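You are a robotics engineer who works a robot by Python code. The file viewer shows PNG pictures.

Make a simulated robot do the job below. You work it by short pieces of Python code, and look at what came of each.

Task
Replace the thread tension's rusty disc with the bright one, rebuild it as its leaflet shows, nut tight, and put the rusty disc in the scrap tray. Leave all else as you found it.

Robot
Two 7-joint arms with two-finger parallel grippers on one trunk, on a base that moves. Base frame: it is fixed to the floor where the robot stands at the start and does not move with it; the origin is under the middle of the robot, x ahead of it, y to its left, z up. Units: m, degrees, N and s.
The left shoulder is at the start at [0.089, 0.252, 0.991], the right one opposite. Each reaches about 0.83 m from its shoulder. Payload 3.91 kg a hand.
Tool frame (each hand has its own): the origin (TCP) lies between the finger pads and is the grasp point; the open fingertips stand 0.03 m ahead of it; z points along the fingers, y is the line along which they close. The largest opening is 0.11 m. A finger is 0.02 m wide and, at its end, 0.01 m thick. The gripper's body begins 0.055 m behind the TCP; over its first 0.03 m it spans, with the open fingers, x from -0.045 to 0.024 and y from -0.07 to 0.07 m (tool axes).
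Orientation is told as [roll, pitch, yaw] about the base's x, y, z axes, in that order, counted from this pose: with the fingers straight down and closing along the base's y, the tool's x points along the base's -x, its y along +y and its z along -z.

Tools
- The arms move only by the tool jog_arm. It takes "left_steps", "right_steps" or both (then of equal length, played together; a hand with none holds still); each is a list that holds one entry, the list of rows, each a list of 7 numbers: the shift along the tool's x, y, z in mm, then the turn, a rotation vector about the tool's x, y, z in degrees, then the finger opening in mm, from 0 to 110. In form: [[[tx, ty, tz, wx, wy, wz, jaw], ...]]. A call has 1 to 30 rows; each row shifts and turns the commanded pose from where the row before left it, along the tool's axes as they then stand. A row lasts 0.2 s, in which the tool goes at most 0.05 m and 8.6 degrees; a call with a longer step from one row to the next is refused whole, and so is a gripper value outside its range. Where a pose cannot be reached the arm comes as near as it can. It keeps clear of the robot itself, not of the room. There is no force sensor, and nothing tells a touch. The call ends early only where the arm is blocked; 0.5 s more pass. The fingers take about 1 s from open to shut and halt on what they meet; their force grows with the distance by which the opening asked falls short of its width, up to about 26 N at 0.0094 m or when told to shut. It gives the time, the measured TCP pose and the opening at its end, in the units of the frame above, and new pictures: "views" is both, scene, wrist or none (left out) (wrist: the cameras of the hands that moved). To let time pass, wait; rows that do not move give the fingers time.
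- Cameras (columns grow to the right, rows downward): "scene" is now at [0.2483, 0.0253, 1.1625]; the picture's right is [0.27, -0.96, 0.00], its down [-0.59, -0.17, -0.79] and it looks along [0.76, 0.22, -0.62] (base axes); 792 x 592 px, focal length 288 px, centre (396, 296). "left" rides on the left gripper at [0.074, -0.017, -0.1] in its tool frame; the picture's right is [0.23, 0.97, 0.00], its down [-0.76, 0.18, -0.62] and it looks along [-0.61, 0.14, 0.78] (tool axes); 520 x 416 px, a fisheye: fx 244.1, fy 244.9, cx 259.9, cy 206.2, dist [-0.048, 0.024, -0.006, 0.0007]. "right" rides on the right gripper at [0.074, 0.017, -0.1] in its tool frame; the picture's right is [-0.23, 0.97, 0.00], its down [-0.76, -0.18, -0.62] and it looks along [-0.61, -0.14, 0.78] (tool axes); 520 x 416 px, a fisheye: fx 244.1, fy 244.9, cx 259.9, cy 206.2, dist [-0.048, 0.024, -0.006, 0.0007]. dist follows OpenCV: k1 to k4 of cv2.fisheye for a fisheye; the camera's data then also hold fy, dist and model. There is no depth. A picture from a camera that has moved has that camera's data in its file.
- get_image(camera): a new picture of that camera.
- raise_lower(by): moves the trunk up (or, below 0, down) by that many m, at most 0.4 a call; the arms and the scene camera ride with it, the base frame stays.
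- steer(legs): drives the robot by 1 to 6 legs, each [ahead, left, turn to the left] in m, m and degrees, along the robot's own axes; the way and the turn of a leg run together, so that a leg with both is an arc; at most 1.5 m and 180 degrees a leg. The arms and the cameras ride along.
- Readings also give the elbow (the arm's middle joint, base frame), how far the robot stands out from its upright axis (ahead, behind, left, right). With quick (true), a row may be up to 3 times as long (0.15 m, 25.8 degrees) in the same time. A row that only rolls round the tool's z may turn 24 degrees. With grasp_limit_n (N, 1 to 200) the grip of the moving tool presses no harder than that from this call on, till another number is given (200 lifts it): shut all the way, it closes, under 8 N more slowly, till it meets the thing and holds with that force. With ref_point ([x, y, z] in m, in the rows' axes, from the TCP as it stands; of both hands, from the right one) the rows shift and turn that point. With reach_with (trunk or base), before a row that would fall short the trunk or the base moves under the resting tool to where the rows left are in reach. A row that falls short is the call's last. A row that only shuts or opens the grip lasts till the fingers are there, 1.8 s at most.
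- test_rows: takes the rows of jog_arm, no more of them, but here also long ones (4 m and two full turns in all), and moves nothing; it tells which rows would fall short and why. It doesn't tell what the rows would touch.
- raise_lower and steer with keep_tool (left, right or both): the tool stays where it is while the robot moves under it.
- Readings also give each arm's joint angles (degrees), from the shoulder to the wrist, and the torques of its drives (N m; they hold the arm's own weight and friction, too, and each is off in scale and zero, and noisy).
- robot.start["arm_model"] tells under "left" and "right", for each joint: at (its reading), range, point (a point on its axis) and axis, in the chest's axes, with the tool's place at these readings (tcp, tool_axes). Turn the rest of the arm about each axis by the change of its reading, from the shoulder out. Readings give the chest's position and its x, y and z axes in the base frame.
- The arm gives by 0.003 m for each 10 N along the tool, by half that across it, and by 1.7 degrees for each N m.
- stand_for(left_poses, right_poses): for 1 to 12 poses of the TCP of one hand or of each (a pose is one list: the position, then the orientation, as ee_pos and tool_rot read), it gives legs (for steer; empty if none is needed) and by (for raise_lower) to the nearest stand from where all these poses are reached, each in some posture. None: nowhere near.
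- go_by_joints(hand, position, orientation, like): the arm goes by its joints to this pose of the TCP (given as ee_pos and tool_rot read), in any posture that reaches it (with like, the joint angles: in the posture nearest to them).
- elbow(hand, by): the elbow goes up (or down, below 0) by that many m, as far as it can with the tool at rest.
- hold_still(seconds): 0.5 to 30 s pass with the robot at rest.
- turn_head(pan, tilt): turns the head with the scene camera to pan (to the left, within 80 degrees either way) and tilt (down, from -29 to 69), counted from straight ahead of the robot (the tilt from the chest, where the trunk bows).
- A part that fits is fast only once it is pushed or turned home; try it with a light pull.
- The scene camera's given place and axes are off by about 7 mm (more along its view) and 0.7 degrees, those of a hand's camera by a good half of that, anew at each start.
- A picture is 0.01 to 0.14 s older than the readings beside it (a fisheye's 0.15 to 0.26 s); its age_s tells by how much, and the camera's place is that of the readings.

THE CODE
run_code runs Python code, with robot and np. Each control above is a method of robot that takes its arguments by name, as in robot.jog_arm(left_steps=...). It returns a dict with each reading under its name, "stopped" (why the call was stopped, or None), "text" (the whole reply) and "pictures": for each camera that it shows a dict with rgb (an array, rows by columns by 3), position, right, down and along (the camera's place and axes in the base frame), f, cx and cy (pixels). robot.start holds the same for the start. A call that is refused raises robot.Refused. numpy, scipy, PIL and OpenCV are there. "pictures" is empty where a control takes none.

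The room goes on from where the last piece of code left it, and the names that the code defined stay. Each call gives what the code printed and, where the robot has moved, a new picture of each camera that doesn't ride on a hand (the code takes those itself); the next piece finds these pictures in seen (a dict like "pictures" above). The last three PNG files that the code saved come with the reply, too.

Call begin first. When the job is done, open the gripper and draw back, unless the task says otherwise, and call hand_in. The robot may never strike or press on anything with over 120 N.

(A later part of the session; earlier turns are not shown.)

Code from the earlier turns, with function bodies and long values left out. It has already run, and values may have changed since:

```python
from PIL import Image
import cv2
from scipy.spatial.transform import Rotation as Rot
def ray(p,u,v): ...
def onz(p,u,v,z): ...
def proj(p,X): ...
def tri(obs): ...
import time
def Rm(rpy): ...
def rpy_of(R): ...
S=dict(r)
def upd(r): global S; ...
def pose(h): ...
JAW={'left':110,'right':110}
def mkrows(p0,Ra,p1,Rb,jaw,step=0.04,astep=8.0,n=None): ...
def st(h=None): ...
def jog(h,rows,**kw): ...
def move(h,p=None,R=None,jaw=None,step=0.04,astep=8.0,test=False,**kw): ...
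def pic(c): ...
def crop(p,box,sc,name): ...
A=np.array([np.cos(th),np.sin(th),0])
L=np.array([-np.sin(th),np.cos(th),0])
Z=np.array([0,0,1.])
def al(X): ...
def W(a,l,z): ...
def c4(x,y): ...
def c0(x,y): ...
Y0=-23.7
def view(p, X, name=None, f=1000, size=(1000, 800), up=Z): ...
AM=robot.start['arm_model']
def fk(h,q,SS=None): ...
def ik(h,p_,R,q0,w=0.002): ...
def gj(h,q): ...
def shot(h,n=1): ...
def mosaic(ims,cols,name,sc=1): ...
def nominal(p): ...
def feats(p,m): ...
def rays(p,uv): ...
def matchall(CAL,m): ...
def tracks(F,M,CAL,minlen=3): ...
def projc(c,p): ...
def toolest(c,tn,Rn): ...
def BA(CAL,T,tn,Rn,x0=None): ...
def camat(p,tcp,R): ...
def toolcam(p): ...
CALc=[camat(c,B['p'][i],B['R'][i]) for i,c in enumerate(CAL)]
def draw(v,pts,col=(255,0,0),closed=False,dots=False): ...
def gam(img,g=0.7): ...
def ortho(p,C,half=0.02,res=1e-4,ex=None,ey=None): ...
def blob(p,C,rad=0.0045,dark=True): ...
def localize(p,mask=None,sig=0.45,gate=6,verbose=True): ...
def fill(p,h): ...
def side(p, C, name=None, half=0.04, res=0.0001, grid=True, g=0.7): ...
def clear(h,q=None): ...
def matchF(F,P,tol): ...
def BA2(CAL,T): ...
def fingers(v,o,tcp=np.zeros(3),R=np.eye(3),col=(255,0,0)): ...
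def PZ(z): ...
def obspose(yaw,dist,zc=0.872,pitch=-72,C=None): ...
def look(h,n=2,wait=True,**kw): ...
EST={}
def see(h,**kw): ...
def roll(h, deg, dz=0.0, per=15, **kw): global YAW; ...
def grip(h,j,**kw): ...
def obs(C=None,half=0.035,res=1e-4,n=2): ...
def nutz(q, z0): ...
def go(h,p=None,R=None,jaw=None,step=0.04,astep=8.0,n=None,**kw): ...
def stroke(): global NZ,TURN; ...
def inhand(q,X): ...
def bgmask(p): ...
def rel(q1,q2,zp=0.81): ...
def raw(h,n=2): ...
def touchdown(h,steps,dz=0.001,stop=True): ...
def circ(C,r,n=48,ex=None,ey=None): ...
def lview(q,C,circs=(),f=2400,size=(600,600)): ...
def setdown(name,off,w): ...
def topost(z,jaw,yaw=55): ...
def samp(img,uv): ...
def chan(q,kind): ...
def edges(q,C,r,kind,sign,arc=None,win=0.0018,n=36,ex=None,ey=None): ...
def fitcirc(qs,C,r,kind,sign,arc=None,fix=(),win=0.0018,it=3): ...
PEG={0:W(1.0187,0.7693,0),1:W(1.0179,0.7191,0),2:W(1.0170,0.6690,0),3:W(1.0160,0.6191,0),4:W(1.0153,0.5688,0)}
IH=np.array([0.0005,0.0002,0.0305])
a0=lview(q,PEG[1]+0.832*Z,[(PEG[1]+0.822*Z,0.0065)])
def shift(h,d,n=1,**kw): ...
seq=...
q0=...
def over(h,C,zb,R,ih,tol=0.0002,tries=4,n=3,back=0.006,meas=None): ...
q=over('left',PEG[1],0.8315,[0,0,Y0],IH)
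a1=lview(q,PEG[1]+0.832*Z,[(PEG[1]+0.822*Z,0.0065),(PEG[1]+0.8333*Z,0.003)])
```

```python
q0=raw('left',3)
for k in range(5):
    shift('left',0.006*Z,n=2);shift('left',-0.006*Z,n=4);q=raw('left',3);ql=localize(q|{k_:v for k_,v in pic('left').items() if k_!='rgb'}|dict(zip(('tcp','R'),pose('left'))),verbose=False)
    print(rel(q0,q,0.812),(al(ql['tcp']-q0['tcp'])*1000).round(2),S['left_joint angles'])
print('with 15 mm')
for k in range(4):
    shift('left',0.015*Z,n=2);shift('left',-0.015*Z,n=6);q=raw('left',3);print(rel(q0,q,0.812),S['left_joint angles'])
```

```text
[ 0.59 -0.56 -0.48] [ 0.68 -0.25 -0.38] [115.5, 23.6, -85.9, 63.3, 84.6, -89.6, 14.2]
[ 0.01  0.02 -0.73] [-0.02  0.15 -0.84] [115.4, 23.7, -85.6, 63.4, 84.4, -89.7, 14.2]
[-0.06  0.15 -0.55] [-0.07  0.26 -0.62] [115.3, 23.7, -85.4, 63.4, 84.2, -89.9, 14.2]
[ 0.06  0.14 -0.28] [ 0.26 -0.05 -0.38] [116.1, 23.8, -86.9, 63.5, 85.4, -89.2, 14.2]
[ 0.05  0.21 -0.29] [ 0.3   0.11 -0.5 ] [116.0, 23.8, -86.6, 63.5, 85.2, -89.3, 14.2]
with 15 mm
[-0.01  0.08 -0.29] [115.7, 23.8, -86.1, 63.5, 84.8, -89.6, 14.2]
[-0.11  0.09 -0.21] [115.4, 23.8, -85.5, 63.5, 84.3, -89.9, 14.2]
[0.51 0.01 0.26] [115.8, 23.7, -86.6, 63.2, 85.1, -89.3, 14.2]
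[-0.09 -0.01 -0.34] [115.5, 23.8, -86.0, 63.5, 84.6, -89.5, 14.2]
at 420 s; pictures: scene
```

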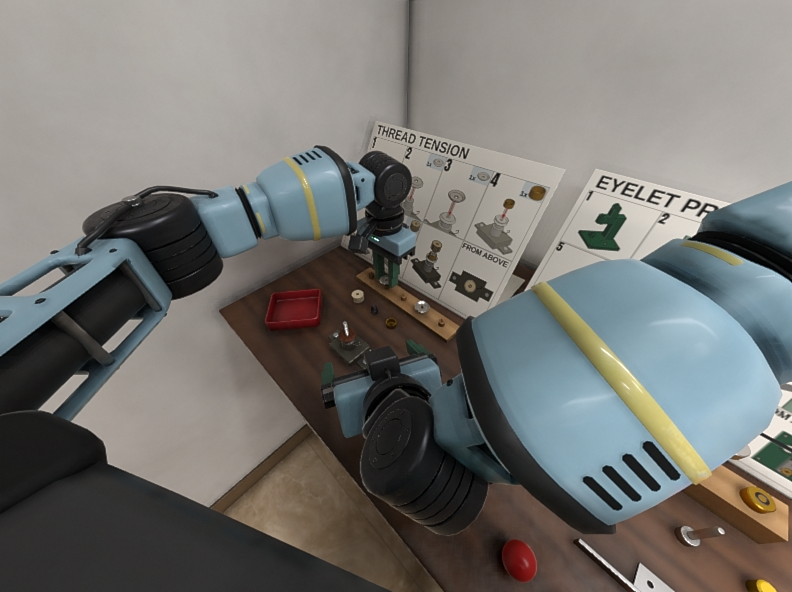

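```python
def patchshift(q1,q2,ih,half=0.010):
    # shift (mm, tool x/y) of the held part between two pictures
    a,b=[ortho(toolcam(q),np.array(ih),half,1e-4,ex=np.array([0,1.,0]),ey=np.array([1.,0,0])).mean(2).astype(np.float32) for q in (q1,q2)]
    (dx,dy),_=cv2.phaseCorrelate(a,b,cv2.createHanningWindow(a.shape,cv2.CV_32F));return np.round([dy*.1,dx*.1],2)
shift('left',0.006*Z+W(0.0003,-0.0002,0),n=2);shift('left',-0.006*Z,n=4);q=see('left',n=3);print(al(q['tcp']+q['R']@IH-PEG[1])*1000)
ims=[]
for dz in (0.004,0.003,0.002):
    shift('left',-dz*Z,n=4);q=look('left',n=3,verbose=False);print(al(q['tcp']+q['R']@IH-PEG[1])*1000,S['left_opening'])
    ims.append(lview(q,q['tcp']-0.028*Z,size=(500,500)))
ims.append(obs(PEG[1]+0.83*Z,half=0.025));mosaic(ims,4,'a.png',0.8)
```

```text
loc n 13 / 29 corr [-1.04 -0.48  0.53 -0.1   0.04 -0.05] sd [0.16 0.18 0.17] tcp [1.0186 0.7183 0.8619] [  0.11  -0.06 -23.54]
[  0.1885  -0.5565 831.3708]
[  0.503   -0.6821 827.728 ] 0.0282
[  0.0442  -0.6319 825.65  ] 0.0282
[  0.1246  -0.9047 822.9677] 0.0282
at 428 s; pictures: scene, a.png
```

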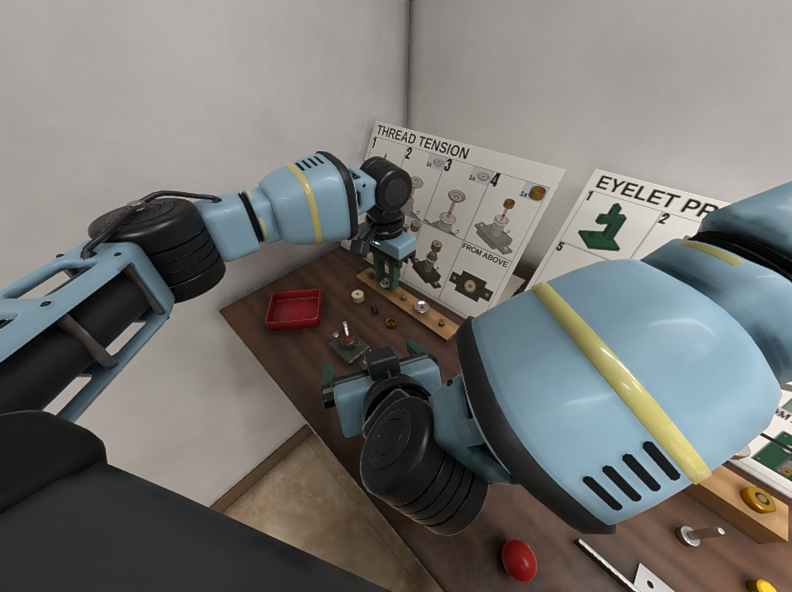

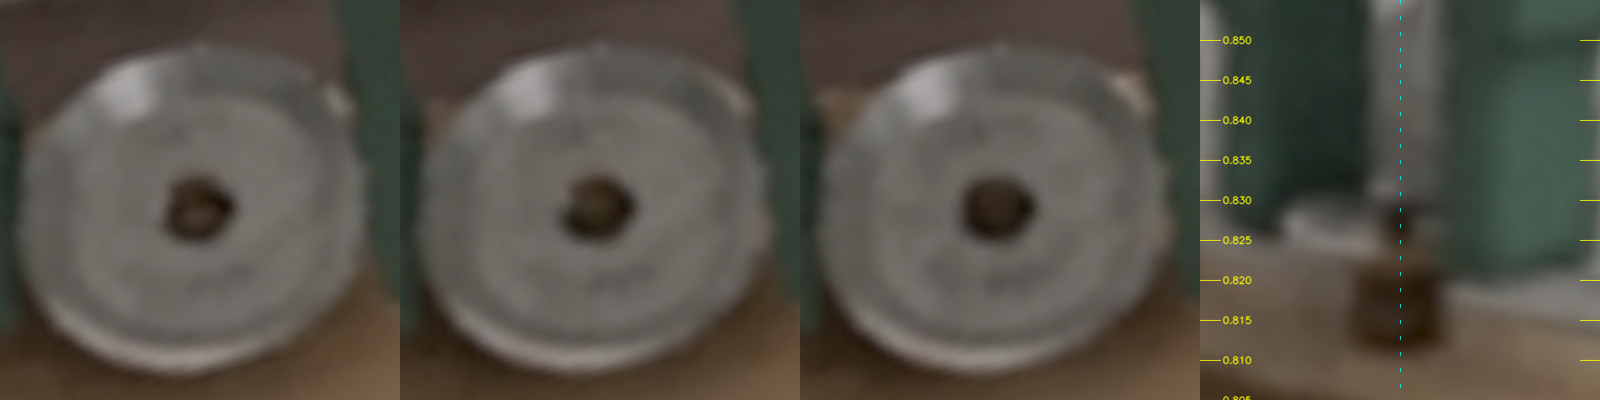

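```python
def release(h,w):
    o=S[h+'_opening']*1000;JAW[h]=w
    jog(h,[[0,0,0,0,0,0,j] for j in (o,o+2,o+4,o+7,w)])
shift('left',-0.0008*Z+0.0003*L);release('left',40)
q=look('left',n=3);a0=lview(q,PEG[1]+0.825*Z,[(PEG[1]+0.8255*Z,0.0149)])
shift('left',0.03*Z,n=4);q=see('left');a1=lview(q,PEG[1]+0.825*Z,[(PEG[1]+0.8255*Z,0.0149)])
go('left',PEG[1]+0.935*Z)
ql=topost(0.8712,40);o1=obs(PZ(0.855),half=0.03)
mosaic([a0,a1,o1],3,'a.png',0.9)
```

```text
loc n 10 / 22 corr [ 0.07 -0.45  0.21 -0.01 -0.01 -0.09] sd [0.16 0.16 0.18] tcp [1.0186 0.7187 0.8525] [ -0.04  -0.25 -23.85]
loc n 38 / 52 corr [-0.9  -0.56 -0.19 -0.05  0.05 -0.08] sd [0.13 0.11 0.15] tcp [1.0189 0.7192 0.883 ] [ -0.08  -0.21 -23.9 ]
loc n 88 / 110 corr [ 0.03 -1.3  -0.25  0.09 -0.02 -0.33] sd [0.16 0.16 0.2 ] tcp [0.8617 0.6601 0.935 ] [ 0.04 -0.07 31.29]
loc n 56 / 76 corr [-0.53 -0.83 -0.49 -0.04 -0.01 -0.04] sd [0.14 0.14 0.19] tcp [0.8616 0.6626 0.9143] [-0.1   0.01 31.62]
loc n 24 / 31 corr [ 0.04 -0.2  -0.38  0.04  0.02 -0.04] sd [0.15 0.13 0.25] tcp [0.8611 0.6618 0.8762] [ 0.04 -0.02 31.12]
loc n 15 / 23 corr [ 0.5   0.32 -0.02  0.05  0.   -0.07] sd [0.15 0.13 0.26] tcp [0.8616 0.6621 0.8713] [ 0.04 -0.07 31.15]
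at 440 s; pictures: scene, a.png
```

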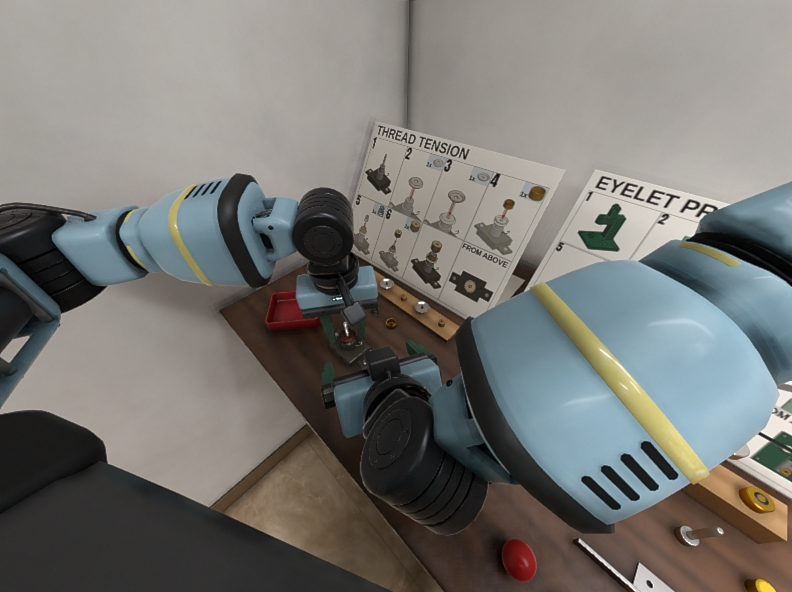

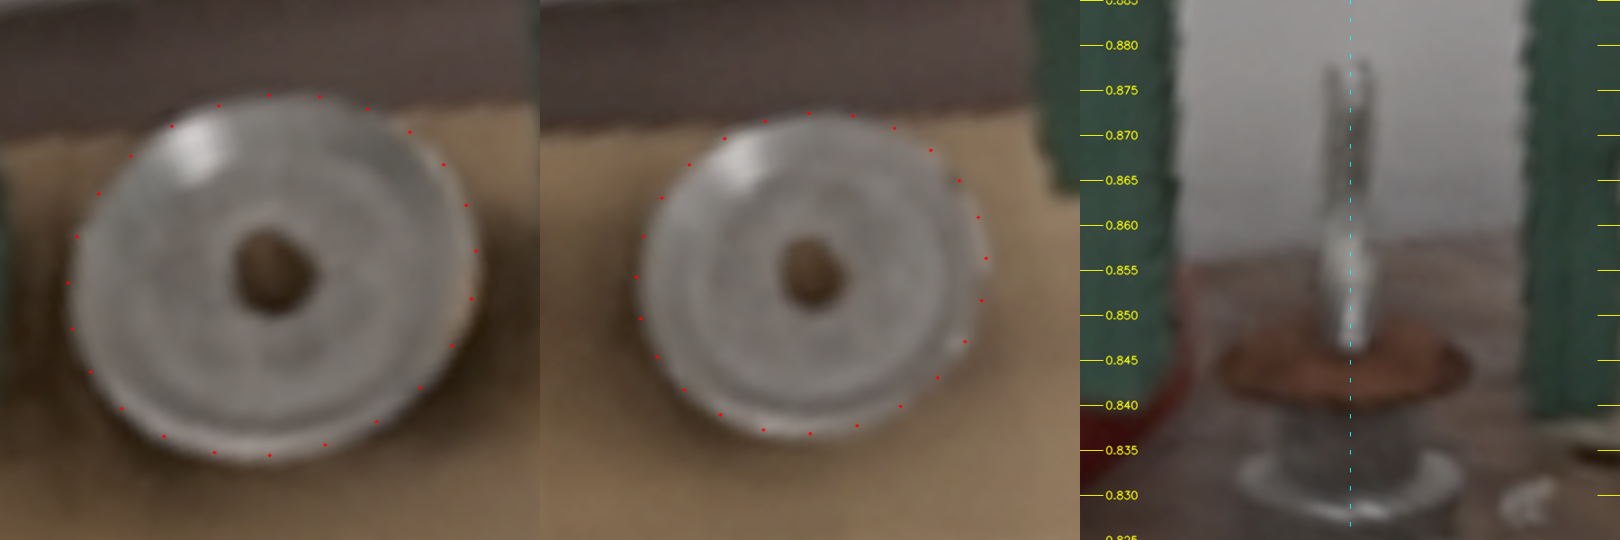

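```python
grip('left',0,grasp_limit_n=12)
go('left',PZ(0.877),step=0.002);go('left',PZ(0.92),step=0.004);o1=obs(PZ(0.87),half=0.035)
go('left',W(0.85,0.74,0.935),[0,0,Y0+50]);q1=see('left');print(clear('left'))
go('left',W(0.84,0.80,0.92),[0,0,Y0+50]);q2=see('left');print(clear('left'),S['left_opening'])
vs=[view(q,W(0.84,0.80,0.82),f=900,size=(700,700),up=A) for q in (CALc[10],q1,q2,CALc[8])]
mosaic([gam(v['rgb']) for v in vs],2,'b.png');Image.fromarray(o1).save('a.png')
```

```text
opening 0.0286
loc n 68 / 93 corr [-0.85  0.25 -0.    0.    0.07 -0.04] sd [0.18 0.17 0.23] tcp [0.8504 0.7397 0.9351] [-0.08  0.13 26.22]
press 0.316 wall 0.122
loc n 43 / 60 corr [-0.16 -0.45  0.13 -0.03  0.01 -0.02] sd [0.27 0.24 0.3 ] tcp [0.8386 0.8004 0.9195] [ 0.21 -0.19 26.28]
press 0.378 wall 0.115 0.0285
at 448 s; pictures: scene, b.png, a.png
```

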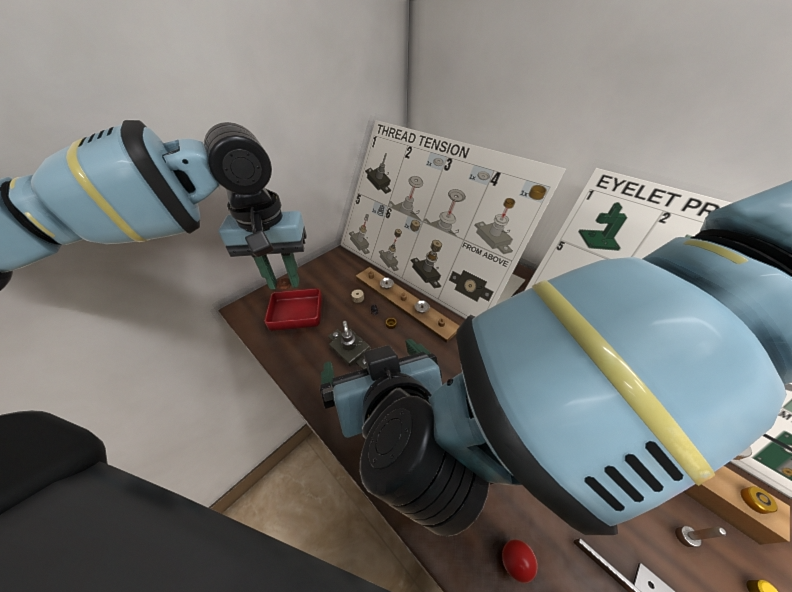

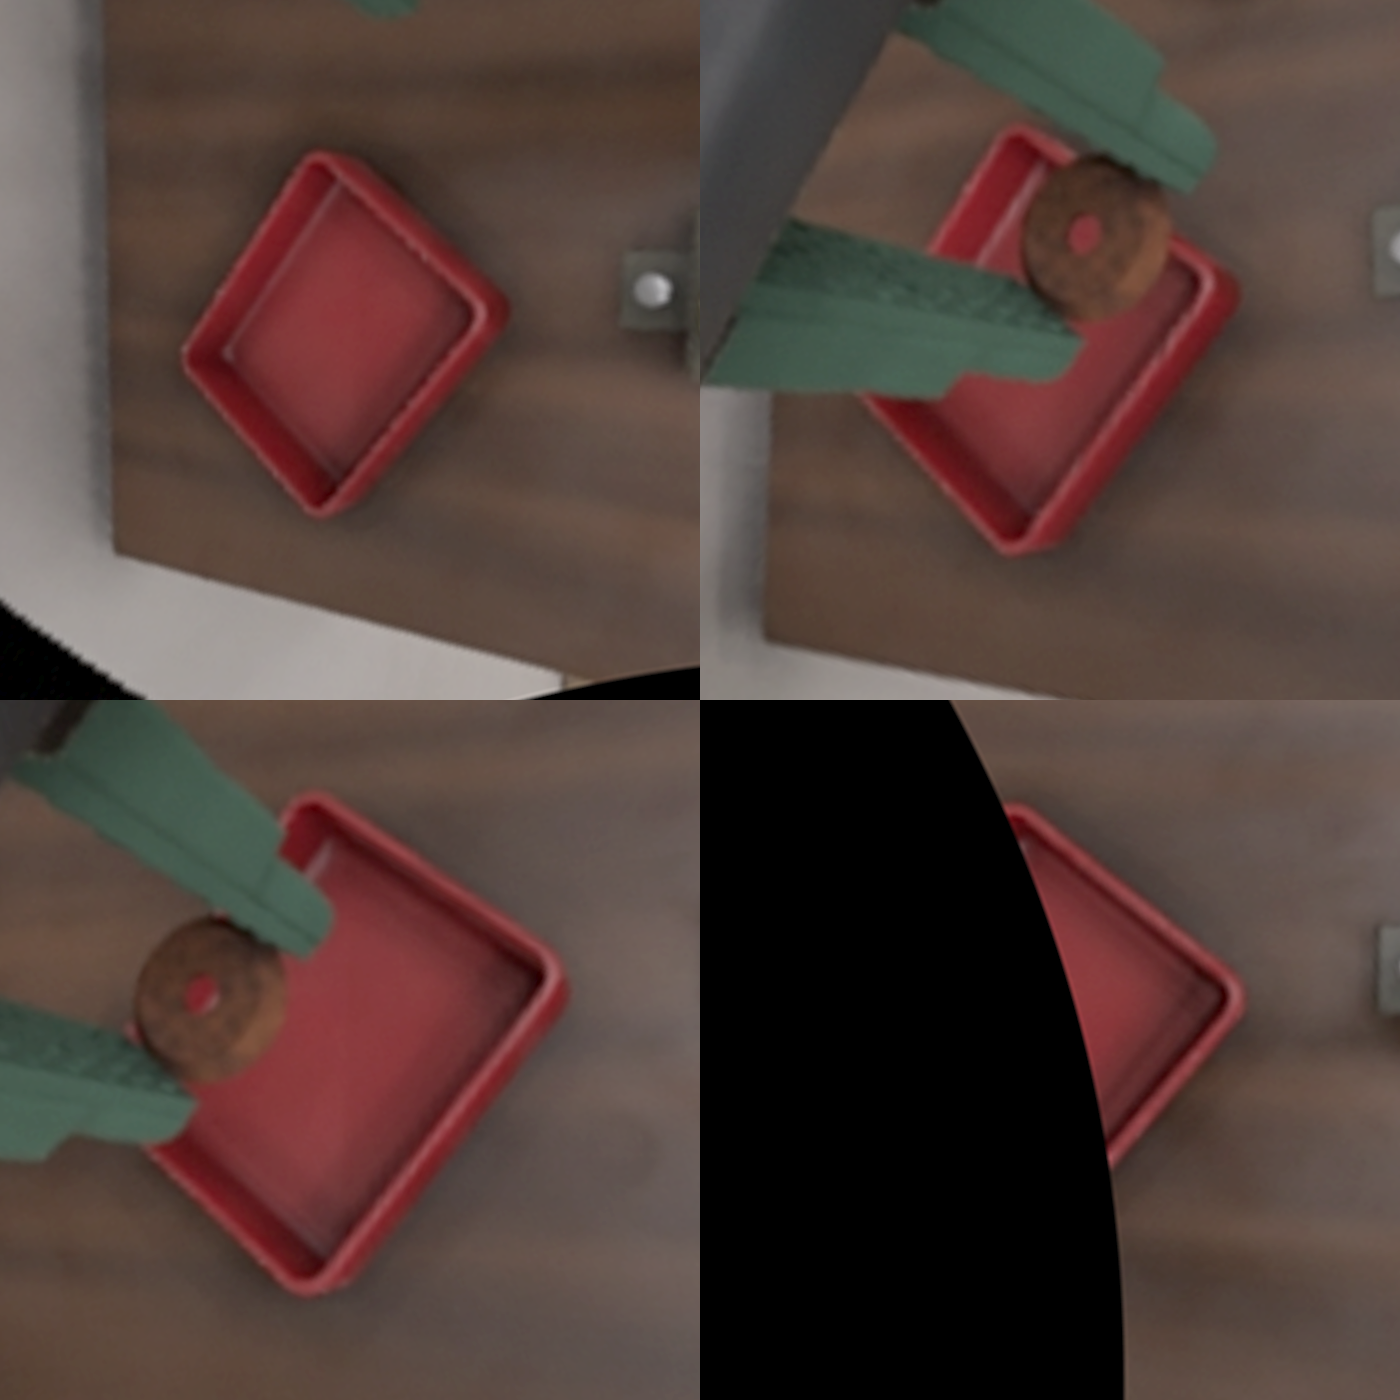

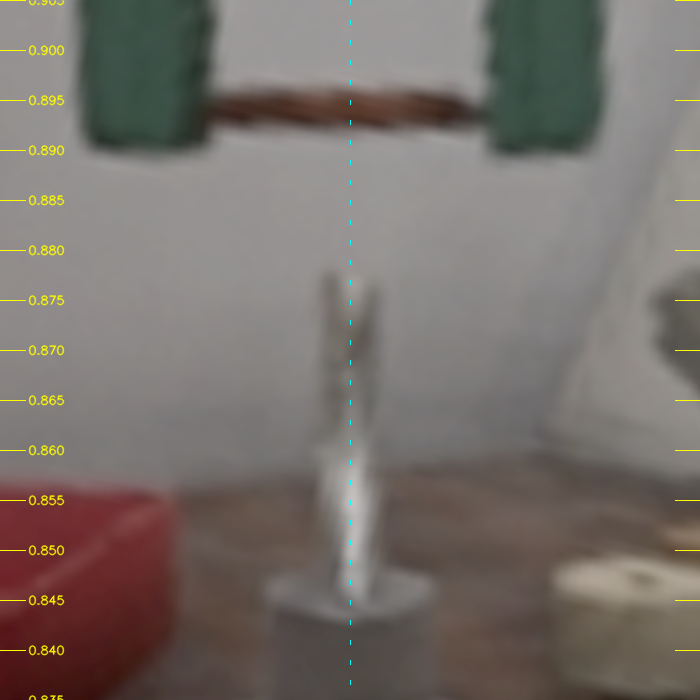

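```python
cs=[[(318,160),(1016-700,133),(312,800-700),(1018-700,810-700)],[(483,313),(1212-700,274),(556,972-700),(1234-700,997-700)],[(319,511),(1014-700,548),(306,1286-700),None],[(341,186),(1046-700,163),(327,845-700),None]]
Xs=[]
for t in cs:
    X,e=tri([(vs[i],*x) for i,x in enumerate(t) if x]);print(al(X),np.array(e).ravel());Xs.append(X)
TRAY=(Xs[0]+Xs[2])/2*[1,1,0];print(al(TRAY),al(onz(vs[0],188,358,Xs[0][2])))
go('left',TRAY+0.87*Z,[0,0,Y0+50],step=0.02);q=see('left');print(clear('left'))
go('left',TRAY+0.8375*Z,step=0.01);print(clear('left'))
q=raw('left');Image.fromarray(q['rgb']).resize((1040,832)).save('left.png')
```

```text
[0.9036 0.8074 0.8275] [ 1.2 -0.1 -0.7 -0.4  0.7 -1.7 -1.4  2.1]
[0.855  0.7495 0.8242] [-0.  -1.3 -2.   7.8 -1.5 -1.9  3.8 -4.4]
[0.7837 0.8089 0.8256] [ 0.8 -0.1 -1.1 -0.   0.2  0.1]
[0.897  0.8076 0.8128] [ 1.2 -3.  -5.5  4.2  4.9 -0.7]
[0.8437 0.8081 0.    ] [0.834  0.8666 0.8275]
loc n 5 / 9 corr [ 0.21  0.6   0.21 -0.   -0.01  0.06] sd [0.38 0.32 0.32] tcp [0.8442 0.8074 0.8701] [-0.14 -0.04 26.27]
press 0.385 wall 0.116
press 0.385 wall 0.117
at 451 s; pictures: scene, left.png
```

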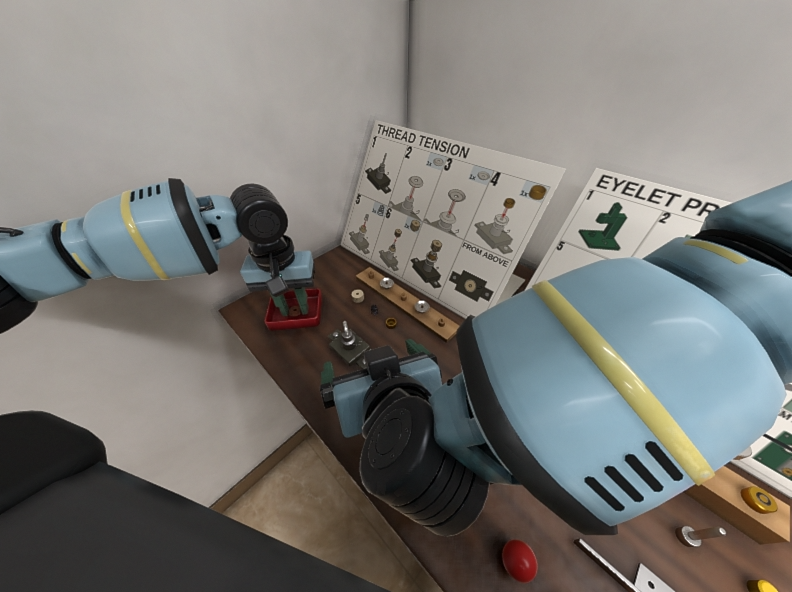

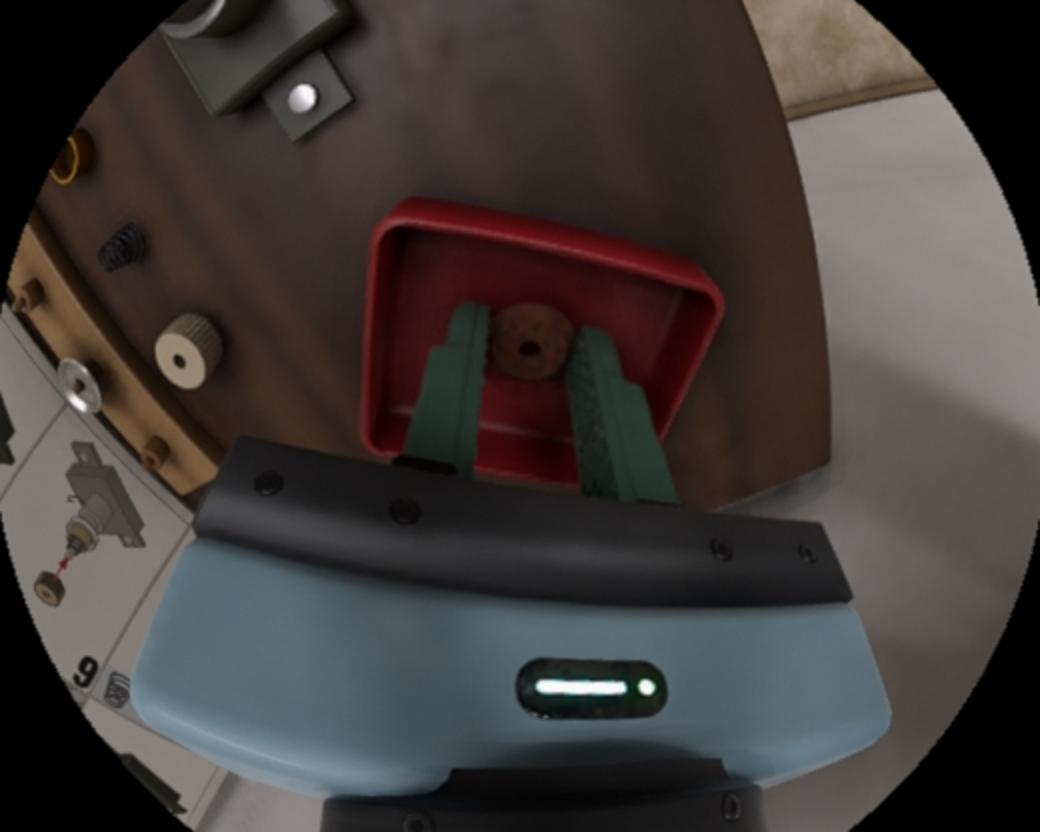

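```python
t=touchdown('left',5,0.0013);print(t,S['left_ee_pos'])
shift('left',0.0012*Z if t else 0*Z);release('left',38)
shift('left',0.04*Z,n=4);go('left',W(0.86,0.76,0.94),[0,0,Y0+30]);q=see('left');Image.fromarray(q['rgb']).resize((1040,832)).save('left.png')
```

```text
z 0.8362 moved [ 0.8   0.63 -1.22] lag 0.08
z 0.8349 moved [ 0.04  0.03 -1.14] lag 0.24
z 0.8336 moved [-0.01 -0.05 -1.04] lag 0.5
z 0.8323 moved [ 0.34  0.17 -1.  ] lag 0.8
z 0.831 moved [-0.01 -0.09 -0.1 ] lag 2.0
True [1.0965, 0.4015, 0.8331]
loc n 56 / 80 corr [ 0.01 -0.61 -0.02  0.01  0.01 -0.01] sd [0.21 0.17 0.27] tcp [0.8594 0.7609 0.9416] [0.04 0.14 6.54]
at 462 s; pictures: scene, left.png
```

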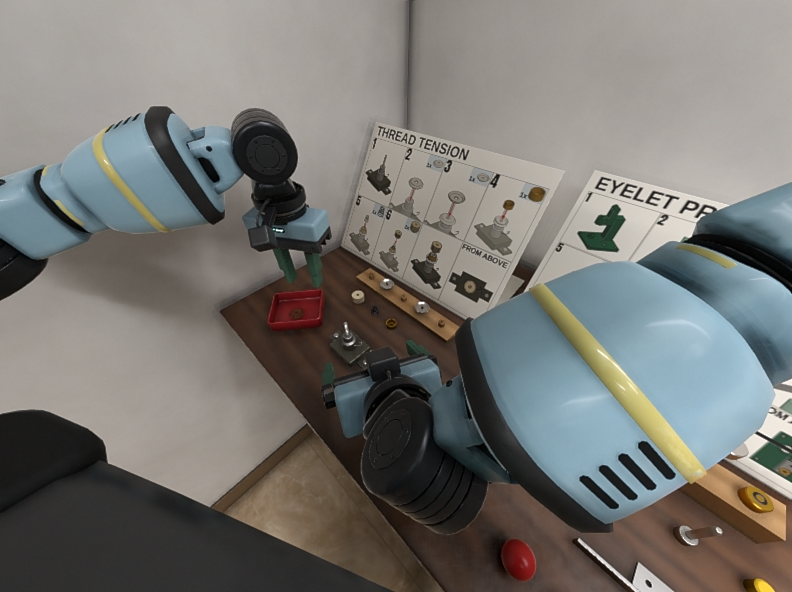

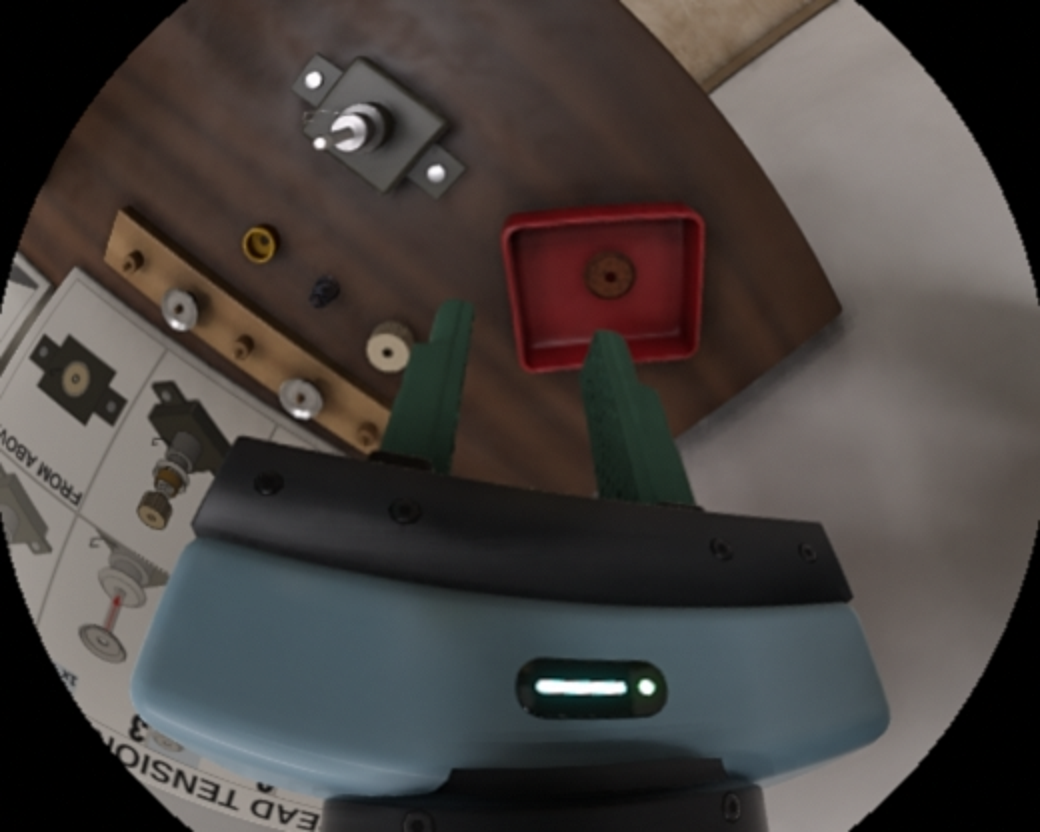

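```python
TILT=20
def Rright(RL,sg):
    n=-RL[:,2];t=sg*RL[:,1];c,s=np.cos(np.radians(TILT)),np.sin(np.radians(TILT))
    z=c*n-s*t;x=s*n+c*t;return np.stack([x,np.cross(z,x),z],1)
def margin(h,q):
    rg=np.array(AM[h]['range']);return np.minimum(q-rg[:,0],rg[:,1]-q).min()
def clr(h,q):
    a,b,pts=fk(h,q);ch=[pts[1],pts[3],pts[5],a]
    P_=np.concatenate([np.linspace(ch[i],ch[i+1],12) for i in range(3)]);P_=np.stack([P_@A,P_@L,P_[:,2]],1)
    lo=np.array([0.915,0.385,0.8]);hi=np.array([0.995,0.43,0.995])
    return np.linalg.norm(np.maximum(0,np.maximum(lo-P_,P_-hi)),axis=1).min(),0.975-P_[:,1].max(),P_[:,2].min(),P_[:,0].max()
qL0=np.array([125,35,-90,100,90,-85,40.]);qR0=np.array([126,-5,-88,85,-100,75,-120.])
res=[];t0=time.time()
for (a_,l_,z_) in [(0.90,0.58,1.02),(0.92,0.55,1.10),(0.86,0.60,1.05),(0.95,0.60,1.08)]:
  for az in (-75,-95,-115):
    for el in (0,20):
      for ro in (0,90,-90,180):
        RL=Rm([0,-(90-el),Y0+az])@Rot.from_euler('z',ro,degrees=True).as_matrix();D=W(a_,l_,z_)
        ql_,e1=ik('left',D-RL[:,2]*0.026,RL,qL0+[0,0,0,0,0,0,-ro])
        if e1>1: continue
        for sg in (1,-1):
            RR=Rright(RL,sg);qr_,e2=ik('right',D-RR[:,2]*0.026,RR,qR0)
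            if e2>1: continue
            res.append((min(margin('left',ql_),margin('right',qr_)),(a_,l_,z_,az,el,ro,sg),ql_.round(0),qr_.round(0),np.round(clr('left',ql_),2),np.round(clr('right',qr_),2)))
print(time.time()-t0,len(res))
res.sort(key=lambda r:-r[0])
for r_ in [r for r in res if r[5][0]>0.11 and r[4][1]>0.11][:25]: print(round(r_[0]),*r_[1:])
```

```text
90.91412448883057 85
35 (0.95, 0.6, 1.08, -75, 0, -90, -1) [ 81.  29. -23.  88. 129. -80.  35.] [104.  20. -58. 100. -93.  49.  -8.] [0.21 0.17 0.92 0.94] [0.13 0.4  1.01 1.01]
31 (0.92, 0.55, 1.1, -75, 0, -90, -1) [ 78.  29. -22. 102. 125. -73.  45.] [101.  25. -51. 113. -97.  55.   1.] [0.18 0.2  0.91 0.91] [0.14 0.45 1.   1.01]
31 (0.92, 0.55, 1.1, -75, 0, 90, 1) [  78.   29.  -22.  102.  125.  -73. -135.] [101.  25. -51. 113. -97.  55.   1.] [0.18 0.2  0.91 0.91] [0.14 0.45 1.   1.01]
27 (0.95, 0.6, 1.08, -75, 0, 90, 1) [  81.   29.  -23.   88.  129.  -80. -145.] [104.  20. -58. 100. -93.  49.  -8.] [0.21 0.17 0.92 0.94] [0.13 0.4  1.01 1.01]
1 (0.92, 0.55, 1.1, -115, 0, 0, -1) [  97.   13.  -32.   63.  142. -114.  -59.] [ 148.    6. -107.  129. -163.   96.   27.] [0.18 0.23 0.98 1.01] [0.13 0.44 1.09 0.97]
1 (0.9, 0.58, 1.02, -115, 0, 0, -1) [  93.   22.  -45.   64.  148. -114.  -74.] [ 149.  -10. -121.  122. -163.   98.   44.] [0.18 0.2  0.96 0.99] [0.12 0.41 1.02 0.92]
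1 (0.86, 0.6, 1.05, -115, 0, 0, -1) [  88.   26.  -35.   74.  149. -114.  -64.] [ 143.  -11. -109.  120. -163.  103.   31.] [0.21 0.18 0.94 0.95] [0.17 0.39 1.05 0.92]
at 462 s; pictures: none, as the robot has not moved
```

```python
DH=W(0.95,0.60,1.08);RLH=Rm([0,-90,Y0-75])@Rot.from_euler('z',-90,degrees=True).as_matrix();RRH=Rright(RLH,-1)
print('L axes',[al(RLH[:,i]).round(2) for i in range(3)],'R axes',[al(RRH[:,i]).round(2) for i in range(3)])
qLH,_=ik('left',DH-RLH[:,2]*0.026,RLH,[90,32,-35,88,120,-80,30]);qRH,_=ik('right',DH-RRH[:,2]*0.026,RRH,[112,20,-70,100,-95,49,-5]);qRP,_=ik('right',DH-RRH[:,2]*0.09,RRH,qRH)
qL1,_=ik('left',W(0.98,0.66,1.02),Rm([0,0,Y0]),[120,30,-80,80,90,-90,25])
qR1,_=ik('right',W(0.86,0.56,1.02),Rm([0,-45,Y0+60]),[130,0,-90,110,-130,80,-95])
qR2,_=ik('right',W(0.87,0.62,1.0),Rm([0,-20,Y0+70]),[130,-3,-88,88,-90,79,-126])
def simpath(h,qa,qb,n=6):
    for t in np.linspace(0,1,n):
        q=qa+(qb-qa)*t;a,b,pts=fk(h,q);print(' ',q.round(0),'tcp',al(a).round(2),'cam',al(a+b@[.09,0,-.11]).round(2),'wr',al(pts[5]).round(2),'el',al(pts[3]).round(2),np.round(clr(h,q)[:2],2))
print('L');simpath('left',qL1,qLH);print('R');simpath('right',qR1,qRP);print('R back');simpath('right',qRP,qR2);print(qRH.round(0))
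```

```text
L axes [array([-0.97, -0.26, -0.  ]), array([ 0.,  0., -1.]), array([ 0.26, -0.97, -0.  ])] R axes [array([-0.09,  0.33,  0.94]), array([0.97, 0.26, 0.  ]), array([-0.24,  0.91, -0.34])]
L
  [ 128.   26.  -81.   78.   94. -104.   28.] tcp [0.98 0.66 1.02] cam [0.89 0.66 1.13] wr [0.98 0.66 1.21] el [0.7  0.77 1.13] [0.23 0.2 ]
  [119.  27. -70.  80. 102. -98.  29.] tcp [0.98 0.61 1.01] cam [0.89 0.65 1.11] wr [0.97 0.68 1.19] el [0.7  0.78 1.09] [0.19 0.2 ]
  [110.  28. -59.  82. 109. -93.  30.] tcp [0.97 0.59 1.01] cam [0.88 0.65 1.1 ] wr [0.96 0.7  1.16] el [0.69 0.78 1.05] [0.16 0.19]
  [101.  30. -49.  84. 117. -88.  31.] tcp [0.97 0.58 1.03] cam [0.87 0.66 1.09] wr [0.95 0.73 1.14] el [0.67 0.79 1.01] [0.15 0.19]
  [ 92.  31. -38.  86. 125. -82.  32.] tcp [0.96 0.59 1.06] cam [0.85 0.68 1.08] wr [0.92 0.77 1.11] el [0.65 0.79 0.97] [0.17 0.19]
  [ 83.  32. -27.  88. 132. -77.  33.] tcp [0.94 0.63 1.08] cam [0.83 0.71 1.08] wr [0.89 0.81 1.08] el [0.62 0.79 0.93] [0.21 0.17]
R
  [ 131.    7.  -87.  117. -123.   80. -100.] tcp [0.86 0.56 1.02] cam [0.79 0.44 1.03] wr [0.79 0.44 1.15] el [0.99 0.21 1.15] [0.14 0.41]
  [ 127.   12.  -81.  115. -115.   73.  -82.] tcp [0.87 0.56 1.03] cam [0.78 0.45 1.06] wr [0.83 0.44 1.17] el [1.01 0.18 1.13] [0.13 0.42]
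  [ 122.   17.  -76.  113. -107.   67.  -64.] tcp [0.88 0.55 1.04] cam [0.79 0.47 1.11] wr [0.88 0.42 1.18] el [1.02 0.16 1.1 ] [0.13 0.42]
  [118.  22. -70. 111. -99.  60. -46.] tcp [0.9  0.55 1.06] cam [0.83 0.48 1.16] wr [0.93 0.4  1.18] el [1.02 0.13 1.08] [0.13 0.43]
  [113.  26. -64. 109. -91.  54. -28.] tcp [0.93 0.54 1.08] cam [0.9  0.47 1.21] wr [0.97 0.38 1.18] el [1.02 0.1  1.06] [0.13 0.44]
  [109.  31. -59. 106. -83.  47. -10.] tcp [0.97 0.52 1.11] cam [0.99 0.45 1.23] wr [1.02 0.35 1.18] el [1.02 0.07 1.04] [0.14 0.46]
R back
  [109.  31. -59. 106. -83.  47. -10.] tcp [0.97 0.52 1.11] cam [0.99 0.45 1.23] wr [1.02 0.35 1.18] el [1.02 0.07 1.04] [0.14 0.46]
  [113.  24. -65. 102. -85.  53. -34.] tcp [0.94 0.55 1.09] cam [0.92 0.49 1.21] wr [0.99 0.4  1.18] el [1.02 0.11 1.06] [0.14 0.42]
  [118.  17. -70.  98. -87.  60. -59.] tcp [0.92 0.58 1.06] cam [0.86 0.51 1.17] wr [0.96 0.44 1.19] el [1.02 0.16 1.08] [0.15 0.39]
  [123.   9. -76.  93. -89.  66. -84.] tcp [0.89 0.6  1.04] cam [0.83 0.51 1.13] wr [0.93 0.49 1.19] el [1.   0.2  1.11] [0.16 0.38]
  [ 128.    2.  -82.   89.  -91.   72. -108.] tcp [0.88 0.61 1.02] cam [0.82 0.51 1.09] wr [0.89 0.53 1.18] el [0.98 0.24 1.14] [0.16 0.36]
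  [ 133.   -5.  -88.   84.  -92.   79. -133.] tcp [0.87 0.62 1.  ] cam [0.83 0.51 1.07] wr [0.85 0.56 1.18] el [0.95 0.27 1.16] [0.17 0.36]
[109.  23. -64. 100. -90.  44.  -8.]
at 462 s; pictures: none, as the robot has not moved
```

```python
go('left',PEG[3]+0.93*Z,[0,0,Y0],jaw=42);see('left')
go('left',PEG[3]+0.875*Z,[0,0,Y0]);q=see('left',n=3)
C,r_,e,n=fitcirc([q],PEG[3]+0.824*Z,0.011,'g',0,fix='z',win=0.0012);print(al(C),r_,e)
go('left',W(1.0159,0.6193,0.8497),[0,0,Y0],step=0.007);q=look('left',n=3)
a0=lview(q,PEG[3]+0.825*Z,[(PEG[3]+0.8255*Z,0.0149)])
o1=obs(PEG[3]+0.83*Z,half=0.03)
mosaic([a0,o1],2,'a.png')
```

```text
loc n 103 / 135 corr [-0.01 -0.6  -0.07  0.01  0.03 -0.06] sd [0.12 0.11 0.11] tcp [1.0162 0.6179 0.9287] [  0.01   0.27 -24.11]
loc n 34 / 52 corr [-0.01 -0.13 -0.58 -0.04  0.04 -0.  ] sd [0.12 0.13 0.13] tcp [1.0175 0.6185 0.8745] [ -0.05  -0.34 -23.55]
[1.016 0.619 0.824] 0.010943613039399863 0.149
loc n 22 / 38 corr [-0.38 -0.03 -0.47 -0.04  0.01 -0.04] sd [0.11 0.13 0.14] tcp [1.0149 0.6209 0.8505] [ -0.1    0.33 -23.59]
at 467 s; pictures: scene, a.png
```

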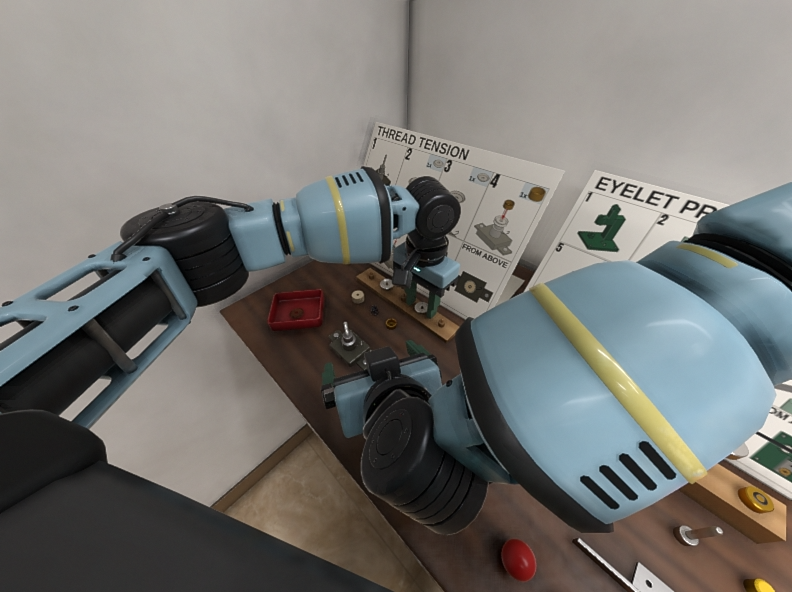

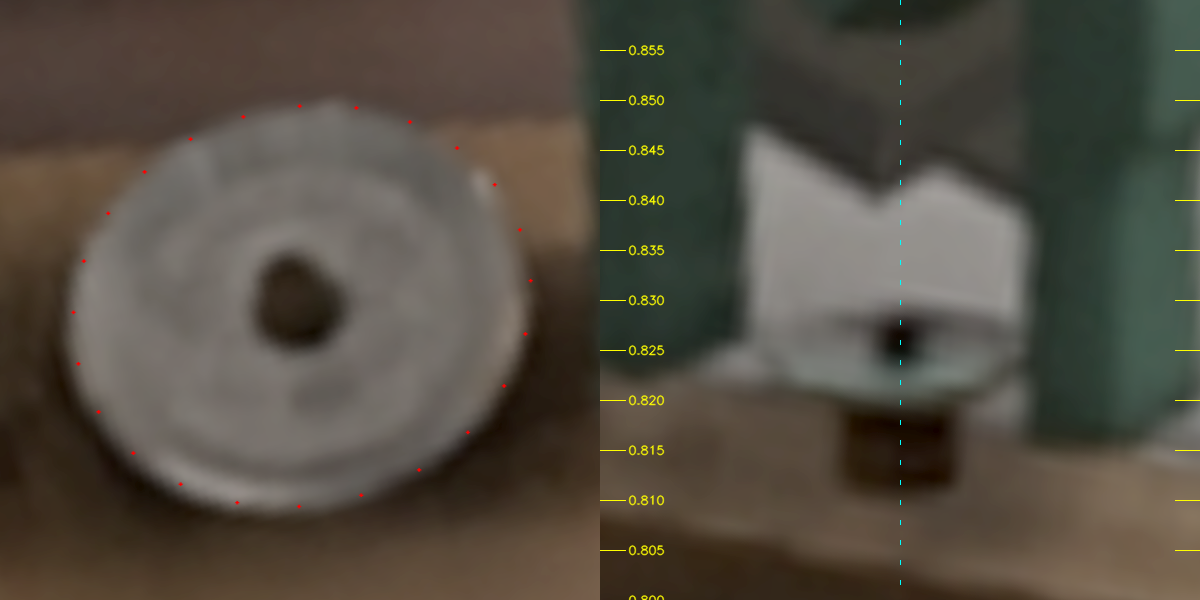

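```python
def over(h,C,zb,R,ih,tol=0.0003,tries=4,n=3,back=0.006,meas=None,gain=0.7,first=True):
    R=Rm(R) if np.ndim(R)==1 else R
    tg=C*[1,1,0]+zb*Z
    if first: go(h,tg-R@ih+back*Z,R,step=0.02)
    else: shift(h,tg-EST[h][1]@ih+back*Z-EST[h][0],n=2)
    for k in range(tries+1):
        shift(h,-back*Z,n=4);q=look(h,n=n,verbose=False);e=q['tcp']+q['R']@ih-tg
        if meas: e=meas(q,e)
        print('  err',(al(e)*1000).round(2),(rpy_of(q['R'])-rpy_of(R)).round(2))
        if np.hypot(*e[:2])<tol or k==tries: break
        shift(h,back*Z-e*(gain if k==0 else 0.5),n=2)
    EST[h]=(q['tcp'].copy(),q['R'].copy())
    return q
EST['left']=((EST['left'][0]+3*q['tcp'])/4,q['R'])
q=over('left',PEG[3],0.8497,[0,0,Y0],np.zeros(3),tol=0.0006,first=False)
grip('left',0,grasp_limit_n=15);q=look('left');zg=q['tcp'][2]
shift('left',0.006*Z,n=4);shift('left',0.024*Z,n=4);q=see('left',n=3)
IHZ=zg-0.8236
C,r_,e,n=fitcirc([q],q['tcp']-IHZ*Z,0.0032,'g',0,fix='z',win=0.001);IHB=inhand(q,C);print(IHB*1000,r_,e,n,S['left_opening'])
a0=lview(q,C,[(C+0.0019*Z,0.0149),(C,0.0032)])
mosaic([a0,obs(PEG[3]+0.85*Z,half=0.03)],2,'a.png')
```

```text
err [-0.37 -0.51 -0.22] [-0.07  0.3   0.12]
  err [0.07 0.18 0.03] [-0.08  0.31  0.12]
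opening 0.0287
loc n 23 / 37 corr [-0.67 -0.44  0.04 -0.01 -0.   -0.08] sd [0.12 0.14 0.15] tcp [1.0159 0.6194 0.8502] [ -0.01   0.3  -23.59]
loc n 58 / 68 corr [ 0.09 -0.31 -0.77 -0.07  0.06 -0.01] sd [0.11 0.11 0.11] tcp [1.0163 0.6198 0.8797] [ -0.1    0.38 -23.6 ]
[-0.7952  0.2239 26.6326] 0.002959536367707703 0.156 38 0.0282
at 477 s; pictures: scene, a.png
```

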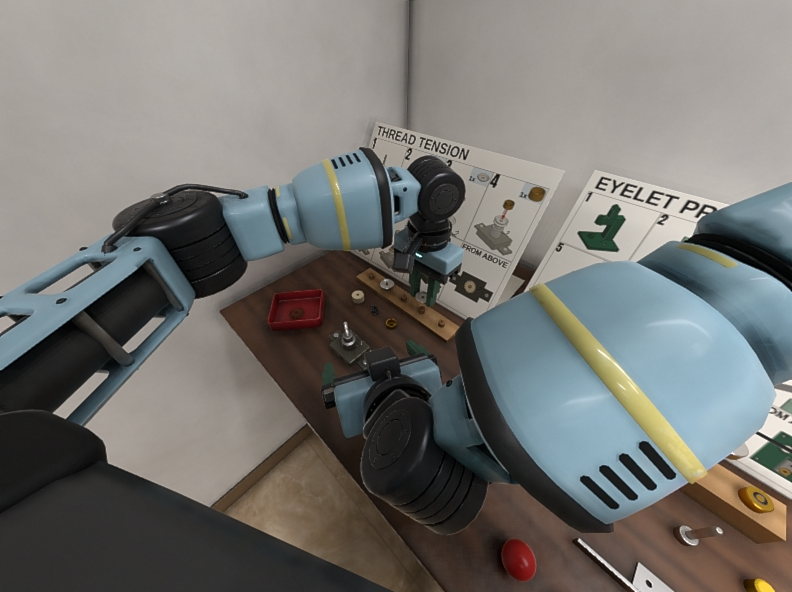

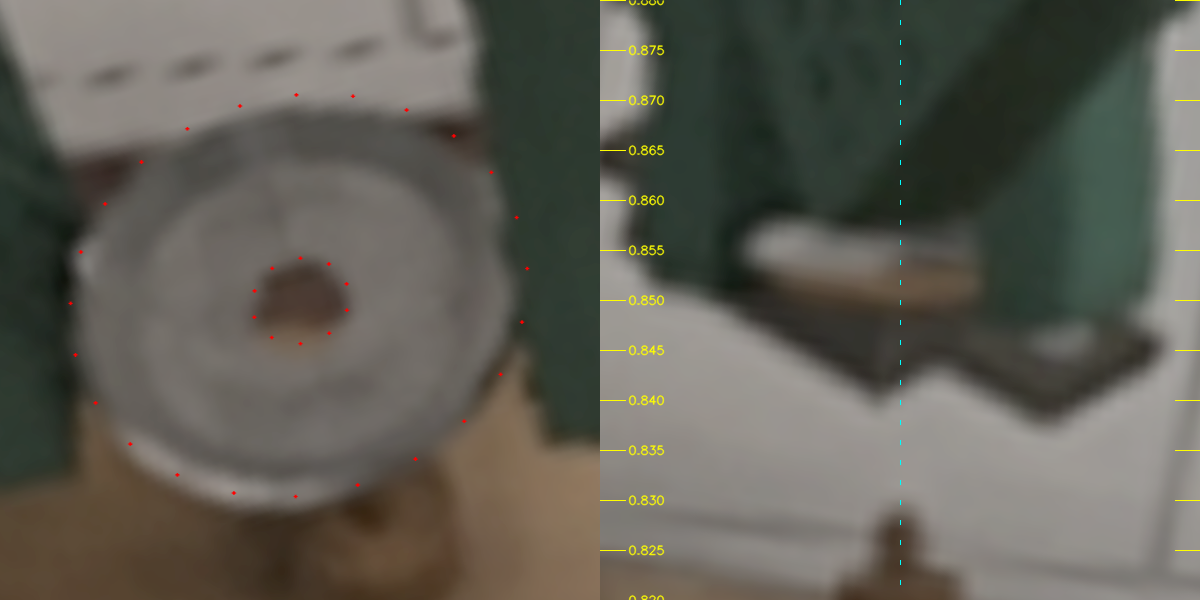

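```python
QB0=q
go('left',W(1.0,0.65,0.95),step=0.02);go('left',W(0.98,0.66,1.02),[0,0,Y0],step=0.02);st('left')
qa=np.array(S['left_joint angles']);qb,_=ik('left',DH-RLH[:,2]*0.05,RLH,qLH)
simpath('left',qa,qb,4)
for t in (0.33,0.66,1.0):
    gj('left',qa+(qb-qa)*t);print(clear('left'))
upd(robot.hold_still(seconds=0.5));q=shot('left',2);q['open']=S['left_opening']
Image.fromarray(lview(toolcam(q),IHB)).save('a.png')
```

```text
left [1.1601, 0.2093, 1.021] [0.3, -0.1, -23.5] open 0.0282 q [129.5, 25.7, -80.9, 78.0, 94.7, -104.1, 28.1] elb [0.9544, 0.4221, 1.1313]
  [ 130.   26.  -81.   78.   95. -104.   28.] tcp [0.98 0.66 1.02] cam [0.89 0.66 1.13] wr [0.98 0.66 1.21] el [0.7  0.77 1.13] [0.23 0.2 ]
  [114.  28. -63.  81. 108. -96.  30.] tcp [0.97 0.6  1.01] cam [0.88 0.66 1.1 ] wr [0.97 0.7  1.17] el [0.69 0.78 1.06] [0.17 0.19]
  [ 99.  31. -44.  83. 121. -88.  31.] tcp [0.96 0.59 1.04] cam [0.86 0.68 1.09] wr [0.94 0.76 1.13] el [0.66 0.79 0.99] [0.17 0.18]
  [ 84.  34. -26.  86. 134. -80.  33.] tcp [0.94 0.65 1.08] cam [0.82 0.73 1.08] wr [0.89 0.83 1.08] el [0.62 0.79 0.93] [0.23 0.14]
left [1.1319, 0.1578, 1.0137] [-31.5, -2.7, -23.8] open 0.0282 q [112.6, 28.0, -61.1, 80.8, 106.2, -96.6, 29.6] elb [0.9473, 0.439, 1.0598]
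press 0.171 wall 0.191
left [1.1176, 0.158, 1.0509] [-61.6, -3.2, -17.7] open 0.0282 q [101.0, 32.2, -47.5, 82.8, 122.6, -86.7, 30.3] elb [0.9236, 0.463, 1.0056]
press 0.175 wall 0.177
left [1.1184, 0.2184, 1.0871] [-90.2, -0.1, -8.6] open 0.0282 q [99.4, 47.0, -56.9, 85.3, 157.9, -69.4, 16.3] elb [0.8722, 0.5267, 1.0178]
press 0.239 wall 0.137
at 484 s; pictures: scene, a.png
```

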